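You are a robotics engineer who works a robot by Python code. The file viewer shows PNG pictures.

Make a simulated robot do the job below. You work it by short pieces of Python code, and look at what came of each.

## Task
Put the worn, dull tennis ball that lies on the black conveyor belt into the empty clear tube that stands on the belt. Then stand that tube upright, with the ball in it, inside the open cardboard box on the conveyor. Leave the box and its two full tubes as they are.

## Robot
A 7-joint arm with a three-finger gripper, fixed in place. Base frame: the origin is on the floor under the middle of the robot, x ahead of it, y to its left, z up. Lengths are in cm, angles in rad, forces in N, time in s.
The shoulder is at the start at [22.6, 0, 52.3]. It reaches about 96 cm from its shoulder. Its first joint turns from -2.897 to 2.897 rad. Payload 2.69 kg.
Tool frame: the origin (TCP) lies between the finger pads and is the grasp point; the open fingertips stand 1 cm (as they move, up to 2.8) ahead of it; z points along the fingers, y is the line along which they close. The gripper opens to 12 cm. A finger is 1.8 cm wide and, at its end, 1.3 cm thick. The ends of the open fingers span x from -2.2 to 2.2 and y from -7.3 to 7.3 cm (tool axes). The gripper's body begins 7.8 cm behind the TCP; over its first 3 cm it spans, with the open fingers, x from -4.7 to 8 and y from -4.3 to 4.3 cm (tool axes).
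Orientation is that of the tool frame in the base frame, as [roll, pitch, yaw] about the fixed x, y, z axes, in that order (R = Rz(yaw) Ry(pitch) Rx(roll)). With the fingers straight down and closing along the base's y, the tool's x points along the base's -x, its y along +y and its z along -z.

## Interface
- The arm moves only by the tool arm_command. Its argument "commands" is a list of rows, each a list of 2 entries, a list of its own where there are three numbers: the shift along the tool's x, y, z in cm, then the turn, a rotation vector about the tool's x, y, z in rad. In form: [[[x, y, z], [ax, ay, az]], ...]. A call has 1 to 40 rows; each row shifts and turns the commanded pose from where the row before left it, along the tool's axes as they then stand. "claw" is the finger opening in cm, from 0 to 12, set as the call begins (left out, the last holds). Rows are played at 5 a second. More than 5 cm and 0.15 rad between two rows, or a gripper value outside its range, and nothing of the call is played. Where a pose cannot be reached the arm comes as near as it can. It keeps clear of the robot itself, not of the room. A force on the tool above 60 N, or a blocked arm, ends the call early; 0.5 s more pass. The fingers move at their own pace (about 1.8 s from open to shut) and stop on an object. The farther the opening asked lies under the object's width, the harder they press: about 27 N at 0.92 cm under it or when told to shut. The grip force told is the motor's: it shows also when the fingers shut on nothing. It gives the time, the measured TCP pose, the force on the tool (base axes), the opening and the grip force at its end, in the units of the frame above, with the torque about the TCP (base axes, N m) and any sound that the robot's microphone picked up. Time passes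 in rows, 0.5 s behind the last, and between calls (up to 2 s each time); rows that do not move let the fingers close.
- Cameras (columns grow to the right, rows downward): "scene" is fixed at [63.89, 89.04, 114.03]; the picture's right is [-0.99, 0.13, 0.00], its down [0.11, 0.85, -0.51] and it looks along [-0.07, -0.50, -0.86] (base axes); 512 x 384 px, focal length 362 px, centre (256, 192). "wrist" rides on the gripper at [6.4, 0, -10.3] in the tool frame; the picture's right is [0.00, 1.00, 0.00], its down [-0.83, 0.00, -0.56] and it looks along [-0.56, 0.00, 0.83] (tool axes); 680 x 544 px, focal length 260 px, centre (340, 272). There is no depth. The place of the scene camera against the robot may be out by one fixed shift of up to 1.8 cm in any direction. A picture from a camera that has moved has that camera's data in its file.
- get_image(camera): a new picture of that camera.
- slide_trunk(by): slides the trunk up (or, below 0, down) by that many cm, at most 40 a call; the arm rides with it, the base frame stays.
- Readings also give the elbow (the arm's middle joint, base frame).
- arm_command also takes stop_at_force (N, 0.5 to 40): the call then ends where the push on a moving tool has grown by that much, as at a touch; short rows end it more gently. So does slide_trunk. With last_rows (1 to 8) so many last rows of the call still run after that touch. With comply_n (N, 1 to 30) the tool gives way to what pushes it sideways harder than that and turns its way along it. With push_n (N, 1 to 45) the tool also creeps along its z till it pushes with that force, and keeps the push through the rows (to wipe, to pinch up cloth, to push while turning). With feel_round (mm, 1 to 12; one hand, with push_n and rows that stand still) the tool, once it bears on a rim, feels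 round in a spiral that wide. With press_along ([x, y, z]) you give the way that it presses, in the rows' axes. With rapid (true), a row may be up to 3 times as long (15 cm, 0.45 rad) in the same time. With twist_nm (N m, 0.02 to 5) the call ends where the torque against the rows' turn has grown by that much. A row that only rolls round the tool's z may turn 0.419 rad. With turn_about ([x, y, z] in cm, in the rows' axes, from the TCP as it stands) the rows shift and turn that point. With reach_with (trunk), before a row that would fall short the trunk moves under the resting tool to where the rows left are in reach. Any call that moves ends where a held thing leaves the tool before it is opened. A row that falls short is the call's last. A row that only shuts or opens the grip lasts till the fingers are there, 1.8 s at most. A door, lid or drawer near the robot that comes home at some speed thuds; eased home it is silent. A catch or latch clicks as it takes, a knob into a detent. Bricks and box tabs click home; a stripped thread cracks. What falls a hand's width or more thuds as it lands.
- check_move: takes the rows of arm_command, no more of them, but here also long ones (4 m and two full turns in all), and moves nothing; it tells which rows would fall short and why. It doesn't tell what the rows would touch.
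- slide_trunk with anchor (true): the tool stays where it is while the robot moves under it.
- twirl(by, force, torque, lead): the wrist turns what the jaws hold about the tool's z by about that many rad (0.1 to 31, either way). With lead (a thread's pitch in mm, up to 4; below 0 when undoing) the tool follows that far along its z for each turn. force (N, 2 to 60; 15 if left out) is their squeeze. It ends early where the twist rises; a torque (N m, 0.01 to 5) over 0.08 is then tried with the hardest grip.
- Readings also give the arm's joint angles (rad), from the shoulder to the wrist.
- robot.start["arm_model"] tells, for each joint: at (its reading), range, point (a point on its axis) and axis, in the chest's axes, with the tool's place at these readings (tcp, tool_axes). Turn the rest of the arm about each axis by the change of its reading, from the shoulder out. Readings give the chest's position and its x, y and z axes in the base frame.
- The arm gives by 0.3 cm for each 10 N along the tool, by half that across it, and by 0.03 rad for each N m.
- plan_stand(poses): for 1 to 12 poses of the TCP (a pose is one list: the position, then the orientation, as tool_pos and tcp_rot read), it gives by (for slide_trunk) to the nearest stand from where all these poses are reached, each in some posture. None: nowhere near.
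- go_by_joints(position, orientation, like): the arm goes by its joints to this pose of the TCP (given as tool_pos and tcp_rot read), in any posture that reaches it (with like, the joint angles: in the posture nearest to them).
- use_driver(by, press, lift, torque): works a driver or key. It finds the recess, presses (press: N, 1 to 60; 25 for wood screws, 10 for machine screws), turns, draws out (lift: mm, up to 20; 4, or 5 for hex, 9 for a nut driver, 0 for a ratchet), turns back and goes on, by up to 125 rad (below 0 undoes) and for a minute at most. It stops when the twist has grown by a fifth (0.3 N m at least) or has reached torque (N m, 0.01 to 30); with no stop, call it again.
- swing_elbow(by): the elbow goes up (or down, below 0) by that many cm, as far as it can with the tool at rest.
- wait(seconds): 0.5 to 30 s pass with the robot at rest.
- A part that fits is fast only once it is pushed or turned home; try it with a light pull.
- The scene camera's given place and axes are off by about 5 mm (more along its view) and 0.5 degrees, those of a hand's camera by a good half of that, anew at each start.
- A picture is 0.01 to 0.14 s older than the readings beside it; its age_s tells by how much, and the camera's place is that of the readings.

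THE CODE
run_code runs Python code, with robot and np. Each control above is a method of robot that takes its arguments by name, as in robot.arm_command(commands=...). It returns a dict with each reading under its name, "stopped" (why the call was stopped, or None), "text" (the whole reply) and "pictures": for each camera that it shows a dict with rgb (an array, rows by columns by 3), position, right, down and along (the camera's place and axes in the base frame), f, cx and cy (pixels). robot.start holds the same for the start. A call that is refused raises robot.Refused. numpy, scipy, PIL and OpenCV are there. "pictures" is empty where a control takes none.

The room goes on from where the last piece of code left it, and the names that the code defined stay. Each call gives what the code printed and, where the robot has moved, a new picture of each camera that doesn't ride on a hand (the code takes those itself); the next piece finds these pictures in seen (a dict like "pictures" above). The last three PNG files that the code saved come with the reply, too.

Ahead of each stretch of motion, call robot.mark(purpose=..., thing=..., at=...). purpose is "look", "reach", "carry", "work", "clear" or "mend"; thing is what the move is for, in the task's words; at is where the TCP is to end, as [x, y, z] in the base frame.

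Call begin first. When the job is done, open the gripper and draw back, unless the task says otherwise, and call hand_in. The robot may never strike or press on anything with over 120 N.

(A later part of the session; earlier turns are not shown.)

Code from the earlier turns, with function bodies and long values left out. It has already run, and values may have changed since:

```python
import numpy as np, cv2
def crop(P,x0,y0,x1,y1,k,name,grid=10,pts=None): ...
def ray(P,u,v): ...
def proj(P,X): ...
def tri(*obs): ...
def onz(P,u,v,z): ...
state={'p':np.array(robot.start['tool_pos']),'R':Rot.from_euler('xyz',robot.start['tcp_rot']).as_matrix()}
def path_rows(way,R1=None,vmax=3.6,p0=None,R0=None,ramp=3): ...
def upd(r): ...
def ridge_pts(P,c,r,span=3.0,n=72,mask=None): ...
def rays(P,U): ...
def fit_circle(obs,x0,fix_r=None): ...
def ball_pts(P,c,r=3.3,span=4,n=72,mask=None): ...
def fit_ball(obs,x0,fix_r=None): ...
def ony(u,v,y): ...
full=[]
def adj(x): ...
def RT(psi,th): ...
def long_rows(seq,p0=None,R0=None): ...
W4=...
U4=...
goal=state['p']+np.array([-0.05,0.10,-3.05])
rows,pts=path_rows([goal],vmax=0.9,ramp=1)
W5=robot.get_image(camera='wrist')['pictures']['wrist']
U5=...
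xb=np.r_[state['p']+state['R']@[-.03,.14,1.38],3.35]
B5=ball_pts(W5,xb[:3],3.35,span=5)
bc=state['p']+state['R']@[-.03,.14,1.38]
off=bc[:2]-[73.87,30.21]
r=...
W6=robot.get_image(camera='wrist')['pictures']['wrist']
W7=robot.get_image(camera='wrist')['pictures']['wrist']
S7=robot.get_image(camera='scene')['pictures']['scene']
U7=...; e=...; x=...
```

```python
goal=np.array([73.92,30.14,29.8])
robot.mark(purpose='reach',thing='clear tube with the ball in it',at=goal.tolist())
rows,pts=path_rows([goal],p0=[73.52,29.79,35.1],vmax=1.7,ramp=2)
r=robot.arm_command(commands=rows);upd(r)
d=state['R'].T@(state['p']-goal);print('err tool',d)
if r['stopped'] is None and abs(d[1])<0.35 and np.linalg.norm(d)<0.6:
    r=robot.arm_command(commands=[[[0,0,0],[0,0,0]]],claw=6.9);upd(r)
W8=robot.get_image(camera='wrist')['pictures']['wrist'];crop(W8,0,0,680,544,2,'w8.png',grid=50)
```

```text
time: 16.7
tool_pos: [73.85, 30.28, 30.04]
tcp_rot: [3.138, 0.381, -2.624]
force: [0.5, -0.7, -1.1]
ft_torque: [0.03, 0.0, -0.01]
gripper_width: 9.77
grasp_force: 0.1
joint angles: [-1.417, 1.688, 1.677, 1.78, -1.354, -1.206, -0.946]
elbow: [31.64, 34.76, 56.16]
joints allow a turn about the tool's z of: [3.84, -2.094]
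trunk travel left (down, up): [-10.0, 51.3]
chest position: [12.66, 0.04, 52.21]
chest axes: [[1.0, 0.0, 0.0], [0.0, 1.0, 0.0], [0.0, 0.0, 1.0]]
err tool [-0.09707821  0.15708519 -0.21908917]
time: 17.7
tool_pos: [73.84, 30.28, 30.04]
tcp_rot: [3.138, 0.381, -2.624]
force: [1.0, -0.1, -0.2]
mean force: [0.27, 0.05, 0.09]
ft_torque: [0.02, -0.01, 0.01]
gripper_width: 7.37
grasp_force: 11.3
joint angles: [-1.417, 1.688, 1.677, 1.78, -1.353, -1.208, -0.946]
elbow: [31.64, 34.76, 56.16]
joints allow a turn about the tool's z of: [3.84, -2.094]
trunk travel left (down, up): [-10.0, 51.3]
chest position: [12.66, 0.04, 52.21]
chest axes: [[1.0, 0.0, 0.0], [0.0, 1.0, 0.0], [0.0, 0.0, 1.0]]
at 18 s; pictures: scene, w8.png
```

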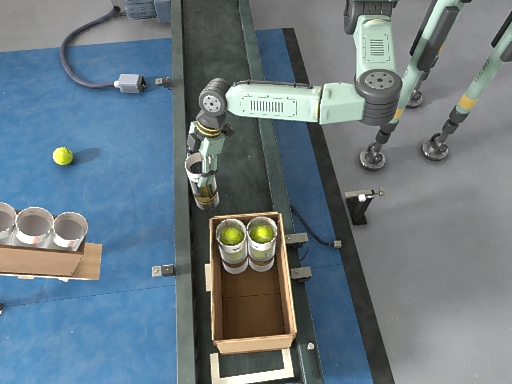

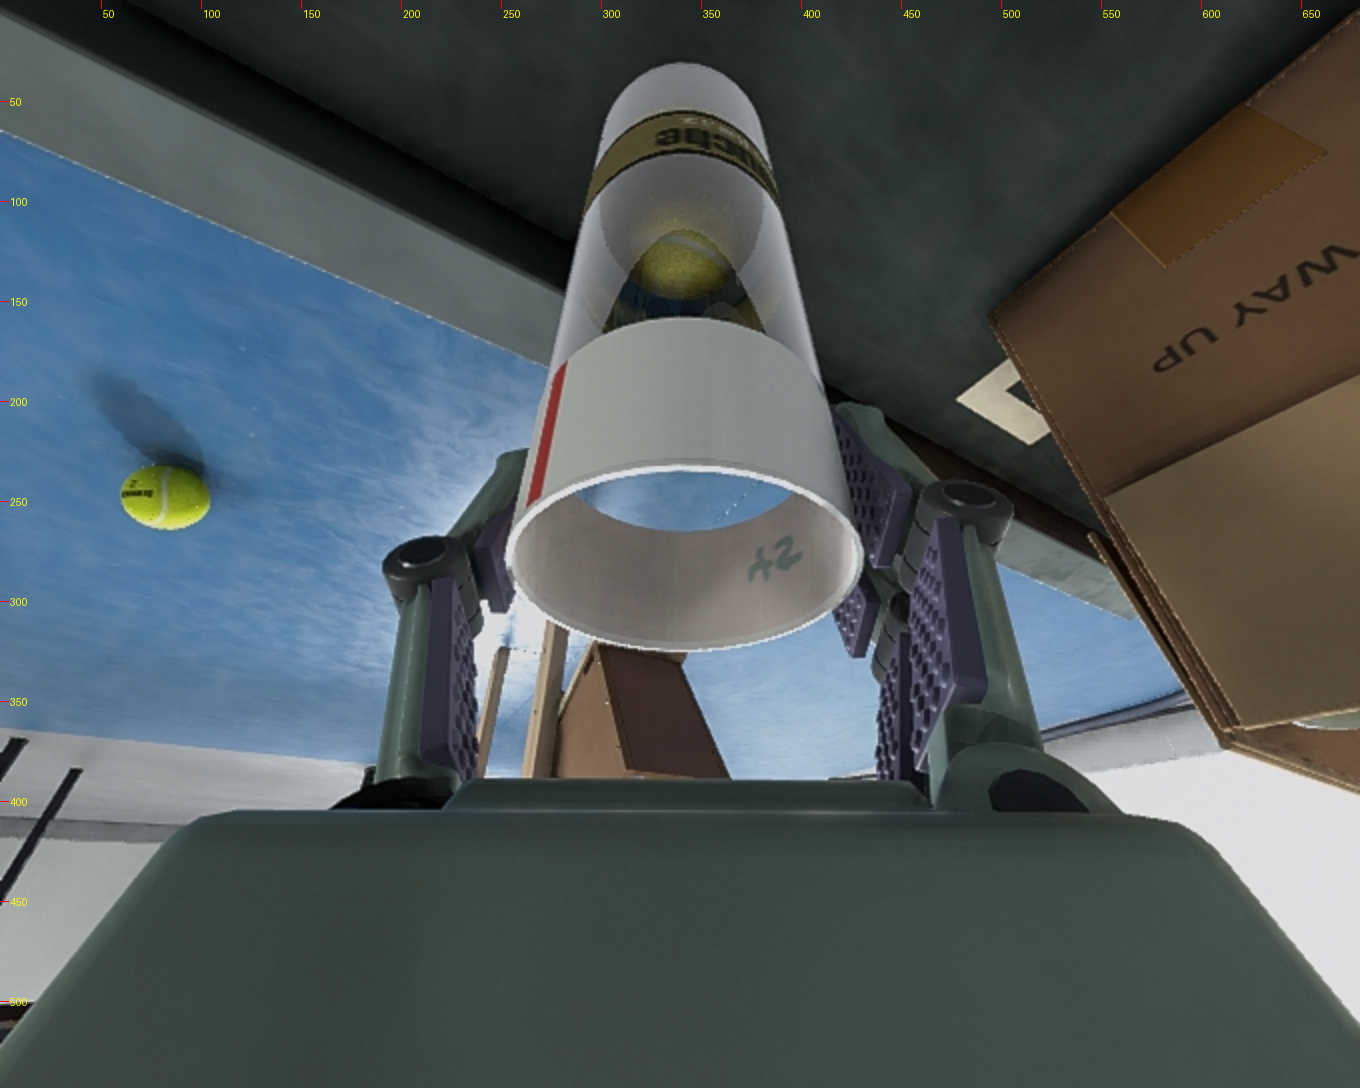

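```python
cor=np.array([[54.4,49.1],[71.5,48.45],[72.7,76.4],[55.5,77.1]])
def hand_pts(op):
    h=op/2;tip=2.2;o=[]
    for sg,xs in((-1,(-.9,.9)),(1,(-2.3,2.3))):
        for xx in np.linspace(*xs,5):
            for z in np.linspace(tip,-4,12):
                o.append([xx,sg*(h+1.3+(tip-z)/5*0.9 if z>tip-5 else h+2.2),z])
    return np.array(o)
def clear(pos,psi,op=9.0):
    R=RT(psi,22);P=np.array([*pos,30.8])+hand_pts(op)@R.T;d=[]
    for i in range(4):
        a,b=cor[i],cor[(i+1)%4];t=(b-a)/np.linalg.norm(b-a);n=np.array([-t[1],t[0]])
        d.append(np.hypot((P[:,:2]-a)@n-0.4,np.maximum(0,P[:,2]-33.1)).min())
    for f in full: d.append(np.hypot(np.linalg.norm(P[:,:2]-f[:2],axis=1)-3.75,np.maximum(0,P[:,2]-32.3)).min())
    return np.round(d,1)
for pos in((62.8,62.5),(63.2,63.2),(63.5,64)):
    for psi in (30,40,50):
        seq=[((73,33,55.8),RT(32,22)),((*pos,55.8),RT(psi,22)),((*pos,30.4),RT(psi,22))]
        print(pos,psi,clear(pos,psi),robot.check_move(commands=long_rows(seq))['text'][:90],'wrist dist',np.linalg.norm(np.array([*pos,55.8])-23.5*RT(psi,22)[:,2]-[22.66,0,52.2]).round(1))
```

```text
(62.8, 62.5) 30 [6.5 4.4 7.4 1.  2.5 0.5] every row is in reach wrist dist 71.3
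(62.8, 62.5) 40 [6.9 3.8 7.6 0.4 3.6 0.5] every row is in reach wrist dist 70.6
(62.8, 62.5) 50 [7.4 3.3 8.  0.1 4.7 0.9] every row is in reach wrist dist 70.3
(63.2, 63.2) 30 [7.2 4.  6.7 1.3 3.1 0.9] every row is in reach wrist dist 72.0
(63.2, 63.2) 40 [7.6 3.4 6.9 0.8 4.2 1. ] every row is in reach wrist dist 71.4
(63.2, 63.2) 50 [8.1 2.9 7.3 0.4 5.4 1.6] every row is in reach wrist dist 71.1
(63.5, 64) 30 [8.  3.7 5.9 1.6 3.8 1.5] would fall short: row 2 (row 2: the arm is stretched; short by 0.3 cm and 0.0 rad; another wrist dist 72.8
(63.5, 64) 40 [8.4 3.1 6.1 1.1 4.9 1.7] every row is in reach wrist dist 72.2
(63.5, 64) 50 [8.9 2.7 6.5 0.7 6.  2.3] every row is in reach wrist dist 71.8
at 18 s; pictures: scene
```

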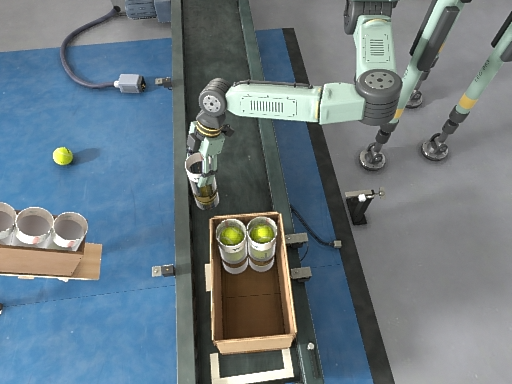

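```python
R2=RT(45,22)
for pos in((64.3,64.5),(64.5,64.8)): print(pos,clear(pos,45))
rows,pts=path_rows([(73.6,31.0,41),(71.8,36.5,53),(68,48,56.6),(63,61.8,55.4)],R2,vmax=3.6,ramp=3)
print(pts.round(1))
c=robot.check_move(commands=rows+long_rows([((64.4,64.6,33),R2),((64.4,64.6,30),R2)],p0=pts[-1],R0=R2))['text'];print(c)
if 'every row' in c:
    robot.mark(purpose='carry',thing='clear tube with the ball in it',at=[64.4,64.6,30.8])
    r=robot.arm_command(commands=rows+[[[0,0,0],[0,0,0]]]);upd(r)
    W9=robot.get_image(camera='wrist')['pictures']['wrist'];crop(W9,0,0,680,544,2,'w9.png',grid=50,pts=proj(W9,np.r_[np.c_[cor,[32.8]*4],[full[0][:3],full[1][:3]]]))
```

```text
(64.3, 64.5) [9.2 2.1 5.7 1.6 6.3 2.5]
(64.5, 64.8) [9.5 1.9 5.4 1.8 6.6 2.8]
[[73.8 30.3 30.9]
 [73.8 30.3 32.6]
 [73.8 30.4 35.3]
 [73.7 30.7 38.7]
 [73.5 31.2 42.2]
 [73.2 32.1 45.5]
 [72.8 33.3 48.7]
 [72.2 35.2 51.6]
 [71.4 37.7 53.9]
 [70.5 40.7 55.3]
 [69.4 43.9 56.2]
 [68.3 47.1 56.6]
 [67.2 50.4 56.6]
 [66.  53.7 56.5]
 [64.8 57.  56.1]
 [63.9 59.4 55.8]
 [63.3 61.  55.5]
 [63.  61.8 55.4]]
every row is in reach
time: 21.9
tool_pos: [62.9, 61.64, 55.16]
tcp_rot: [3.141, 0.388, -2.352]
force: [-0.3, -0.2, -1.5]
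ft_torque: [-0.03, 0.01, 0.01]
gripper_width: 7.37
grasp_force: 10.9
joint angles: [-1.415, 1.873, 1.346, 0.756, -1.559, -1.559, -0.162]
elbow: [31.61, 33.25, 63.97]
joints allow a turn about the tool's z of: [3.142, -2.793]
trunk travel left (down, up): [-10.0, 51.3]
chest position: [12.63, 0.02, 52.39]
chest axes: [[1.0, 0.0, 0.0], [0.0, 1.0, -0.0001], [0.0, 0.0001, 1.0]]
at 22 s; pictures: scene, w9.png
```

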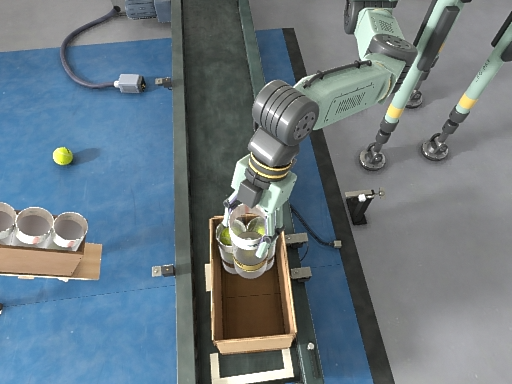

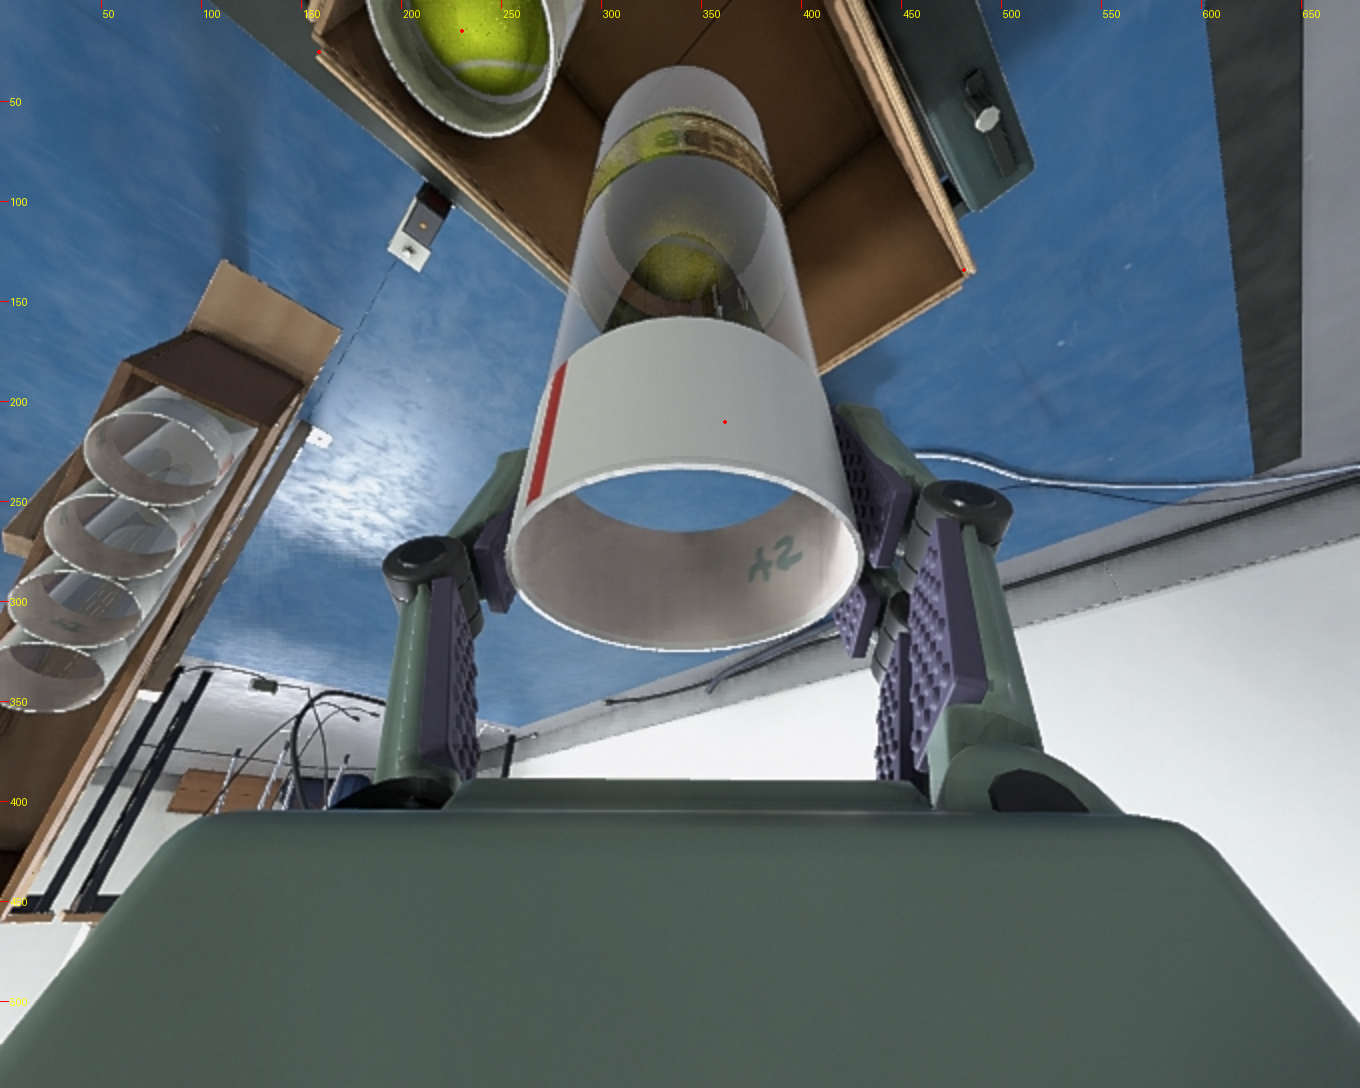

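```python
rows,pts=path_rows([(63.7,63.4,46),(64.4,64.6,32.2)],R2,p0=[63,61.8,55.3],R0=R2,vmax=3.2,ramp=3)
print(pts.round(1));c=robot.check_move(commands=rows)['text'];print(c)
if 'every row' in c:
    r=robot.arm_command(commands=rows);upd(r)
    if r['stopped'] is None:
        dn=(R2.T@[0,0,-0.2]).round(4).tolist()
        r=robot.arm_command(commands=[[dn,[0,0,0]]]*13,stop_at_force=3);upd(r);print(r['stopped'])
W10=robot.get_image(camera='wrist')['pictures']['wrist'];crop(W10,0,0,680,544,2,'w10.png',grid=50)
```

```text
[[63.1 61.9 54.6]
 [63.2 62.2 53.2]
 [63.3 62.6 51. ]
 [63.6 63.1 48.1]
 [63.7 63.5 45.3]
 [63.9 63.8 42.4]
 [64.1 64.1 39.5]
 [64.2 64.3 36.6]
 [64.3 64.5 34.4]
 [64.4 64.6 32.9]
 [64.4 64.6 32.2]]
every row is in reach
time: 24.5
tool_pos: [64.32, 64.61, 32.28]
tcp_rot: [-3.139, 0.389, -2.353]
force: [0.3, 0.9, -1.3]
ft_torque: [-0.01, 0.01, -0.03]
gripper_width: 7.37
grasp_force: 10.9
joint angles: [-1.459, 1.578, 1.51, 0.871, -1.459, -1.241, -0.211]
elbow: [30.38, 35.18, 52.11]
joints allow a turn about the tool's z of: [3.142, -2.793]
trunk travel left (down, up): [-10.0, 51.3]
chest position: [12.56, 0.13, 51.69]
chest axes: [[1.0, 0.0, 0.0], [0.0, 1.0, 0.0], [0.0, 0.0, 1.0]]
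time: 26.8
tool_pos: [64.55, 64.44, 30.75]
tcp_rot: [-3.141, 0.389, -2.353]
force: [-1.1, 0.0, 0.0]
ft_torque: [0.02, 0.02, 0.02]
gripper_width: 7.37
grasp_force: 11.3
joint angles: [-1.457, 1.555, 1.511, 0.873, -1.44, -1.225, -0.215]
elbow: [30.08, 35.36, 51.46]
joints allow a turn about the tool's z of: [3.142, -2.793]
trunk travel left (down, up): [-9.5, 51.8]
chest position: [12.56, 0.13, 51.68]
chest axes: [[1.0, 0.0, 0.0], [0.0, 1.0, 0.0], [0.0, 0.0, 1.0]]
stopped in row 9: the force on the tool changed by as much as was asked; the commanded pose now lies on the row's line, as far along as the tool got
stopped in row 9: the force on the tool changed by as much as was asked; the commanded pose now lies on the row's line, as far along as the tool got
at 27 s; pictures: scene, w10.png
```

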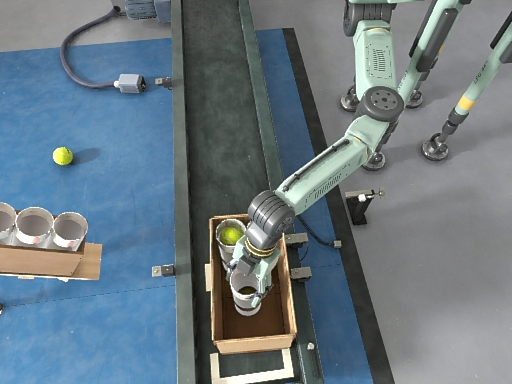

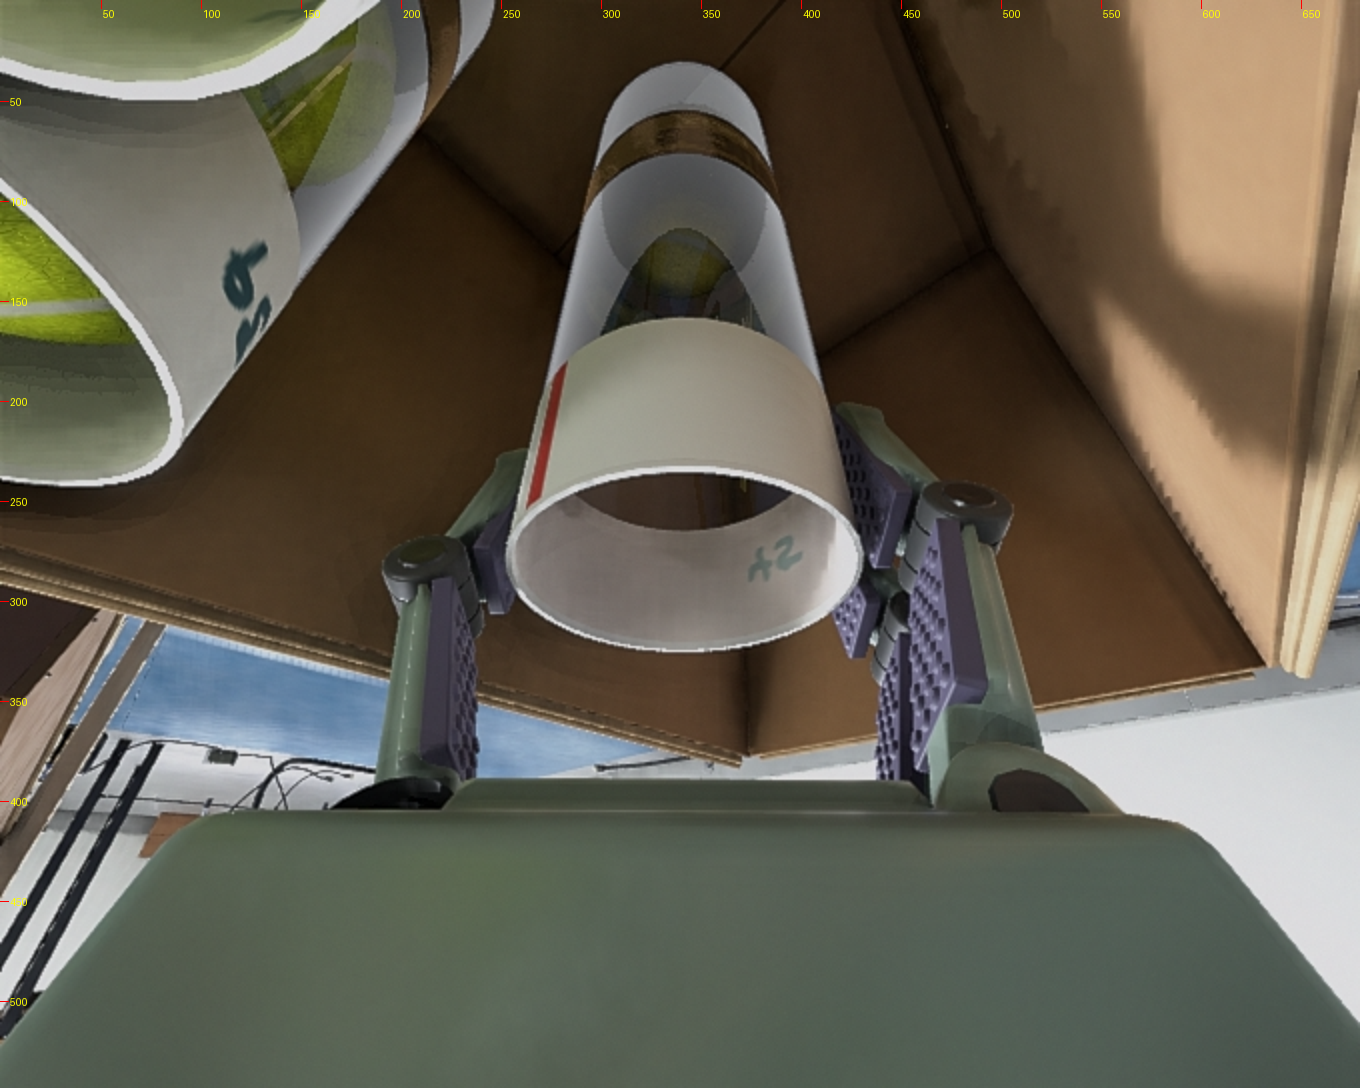

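```python
end=[60,57.5,48]
robot.mark(purpose='clear',thing='clear tube with the ball in it',at=end)
rows,pts=path_rows([(64.35,64.2,35.5),(63,62,42),end],R2,p0=[64.45,64.5,30.75],R0=R2,vmax=3.0,ramp=3)
print(pts.round(1));c=robot.check_move(commands=rows)['text'];print(c)
if 'every row' in c:
    r=robot.arm_command(commands=[[[0,0,0],[0,0,0]]]*3+rows,claw=9.3);upd(r)
W11=robot.get_image(camera='wrist')['pictures']['wrist'];crop(W11,0,0,680,544,2,'w11.png',grid=50)
S11=robot.get_image(camera='scene')['pictures']['scene'];crop(S11,195,200,325,365,8,'s11.png')
```

```text
[[64.5 64.5 31.5]
 [64.5 64.4 32.9]
 [64.4 64.3 35. ]
 [64.1 63.7 37.8]
 [63.5 62.8 40.4]
 [62.7 61.5 42.8]
 [61.7 60.  45. ]
 [60.9 58.8 46.5]
 [60.3 57.9 47.5]
 [60.  57.5 48. ]]
every row is in reach
time: 30.2
tool_pos: [59.94, 57.53, 47.94]
tcp_rot: [-3.141, 0.389, -2.353]
force: [0.5, 0.0, -0.1]
ft_torque: [0.03, 0.02, -0.01]
gripper_width: 9.29
grasp_force: 0.1
joint angles: [-1.669, 1.77, 1.354, 1.258, -1.545, -1.478, -0.403]
elbow: [22.55, 35.46, 59.71]
joints allow a turn about the tool's z of: [3.316, -2.618]
trunk travel left (down, up): [-9.5, 51.8]
chest position: [12.67, -0.04, 52.05]
chest axes: [[1.0, 0.0, 0.0001], [0.0, 1.0, 0.0], [-0.0001, 0.0, 1.0]]
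at 30 s; pictures: scene, w11.png, s11.png
```

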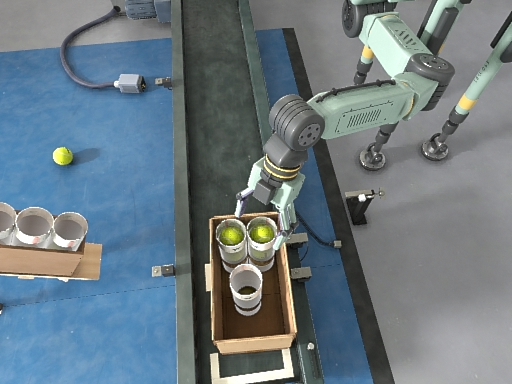

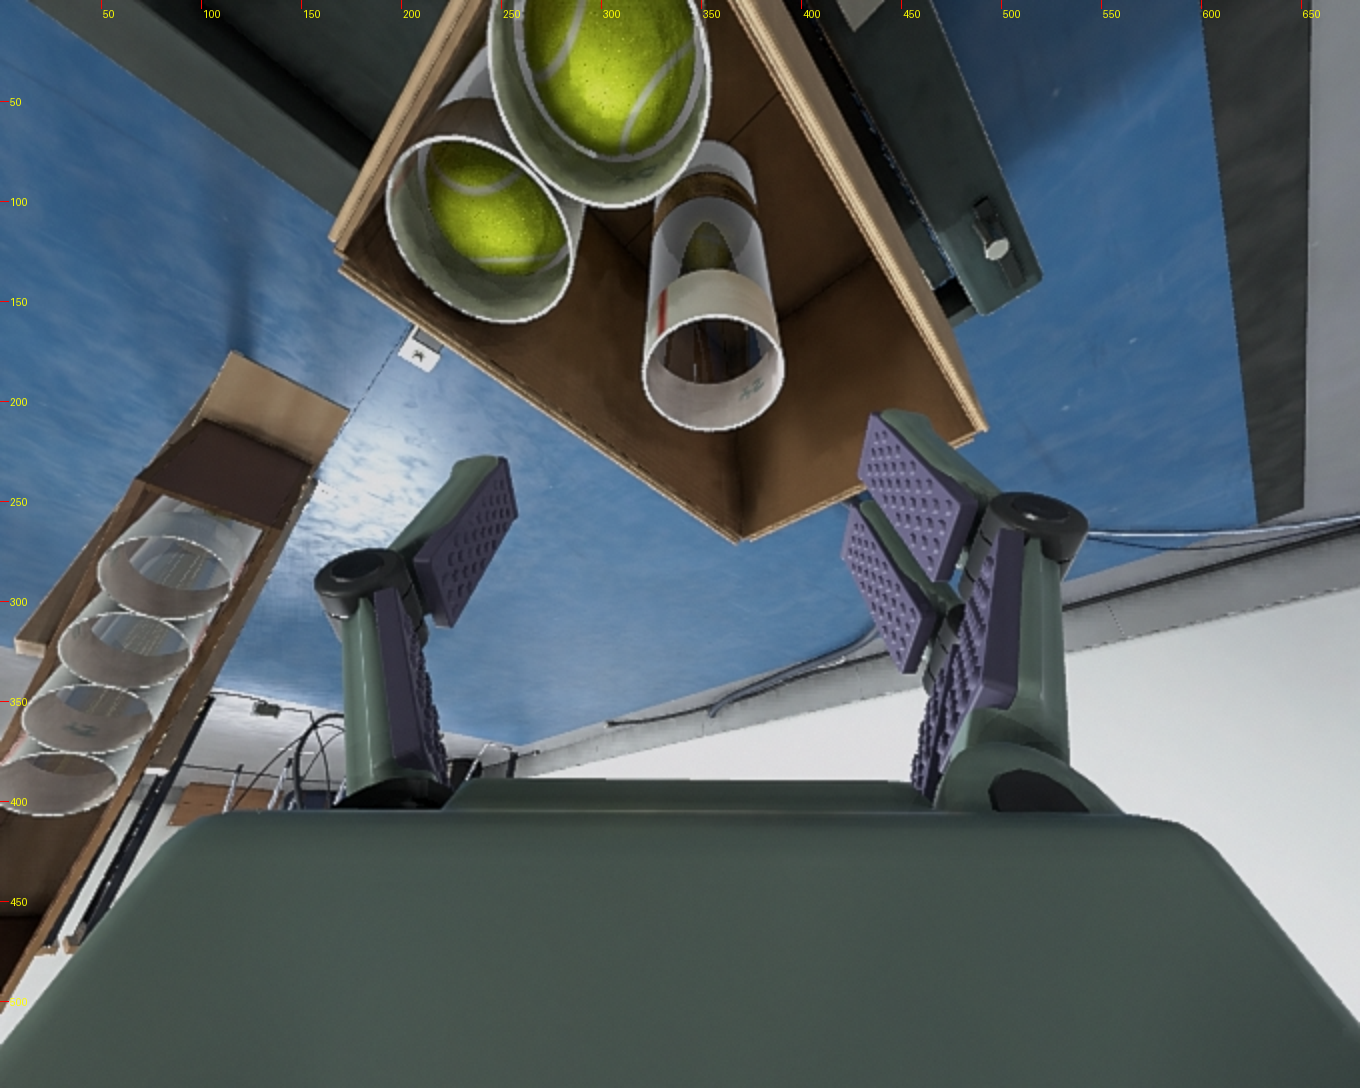

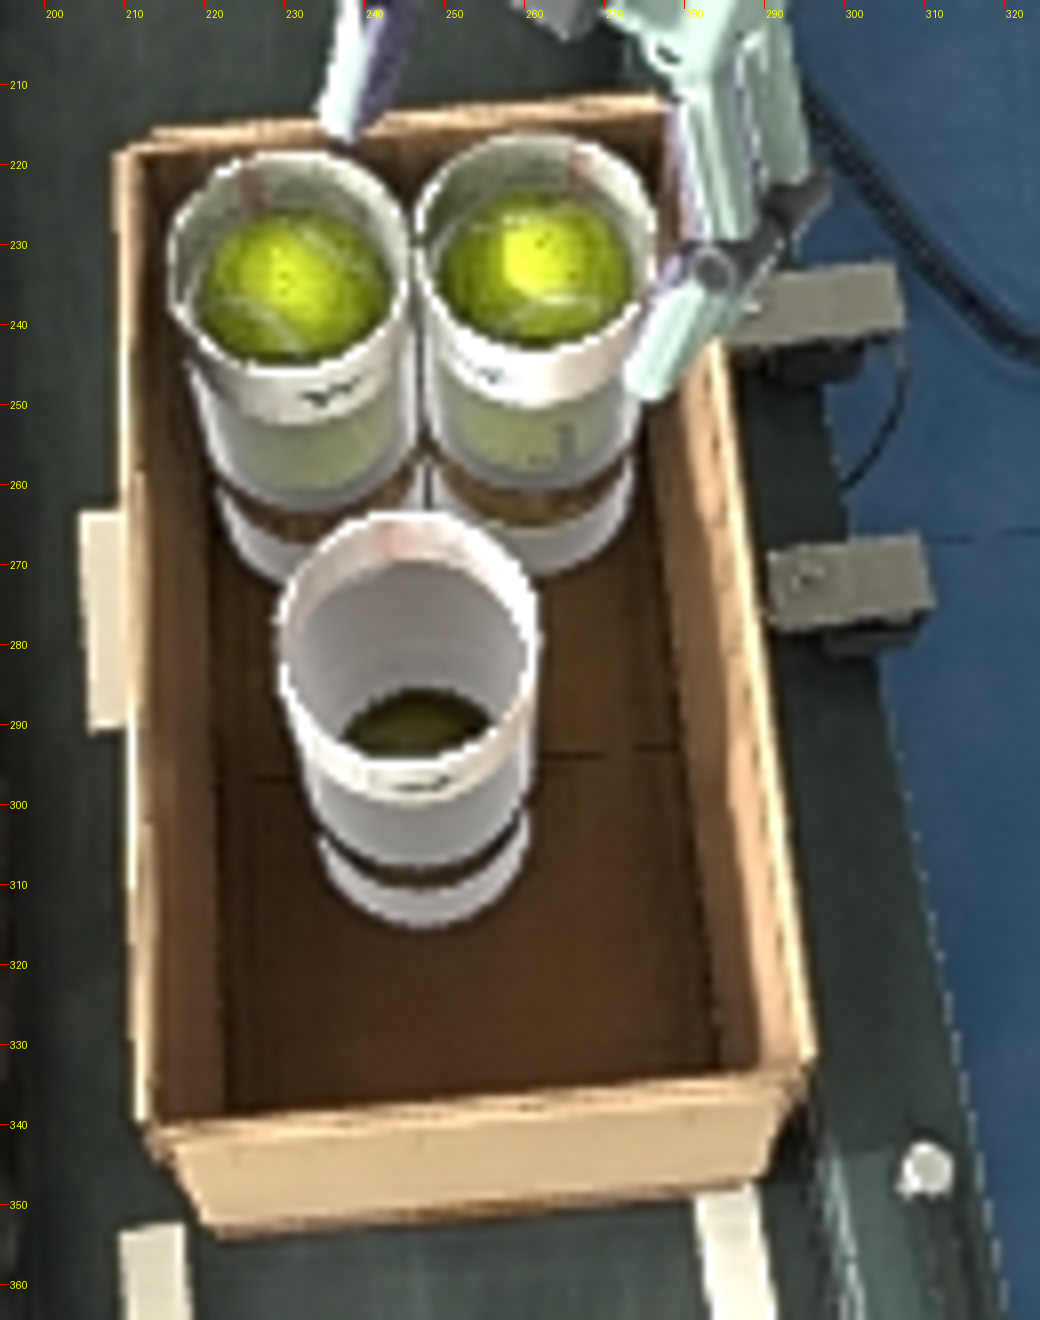

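Request:
hand_in()

```text
Handed in.
```

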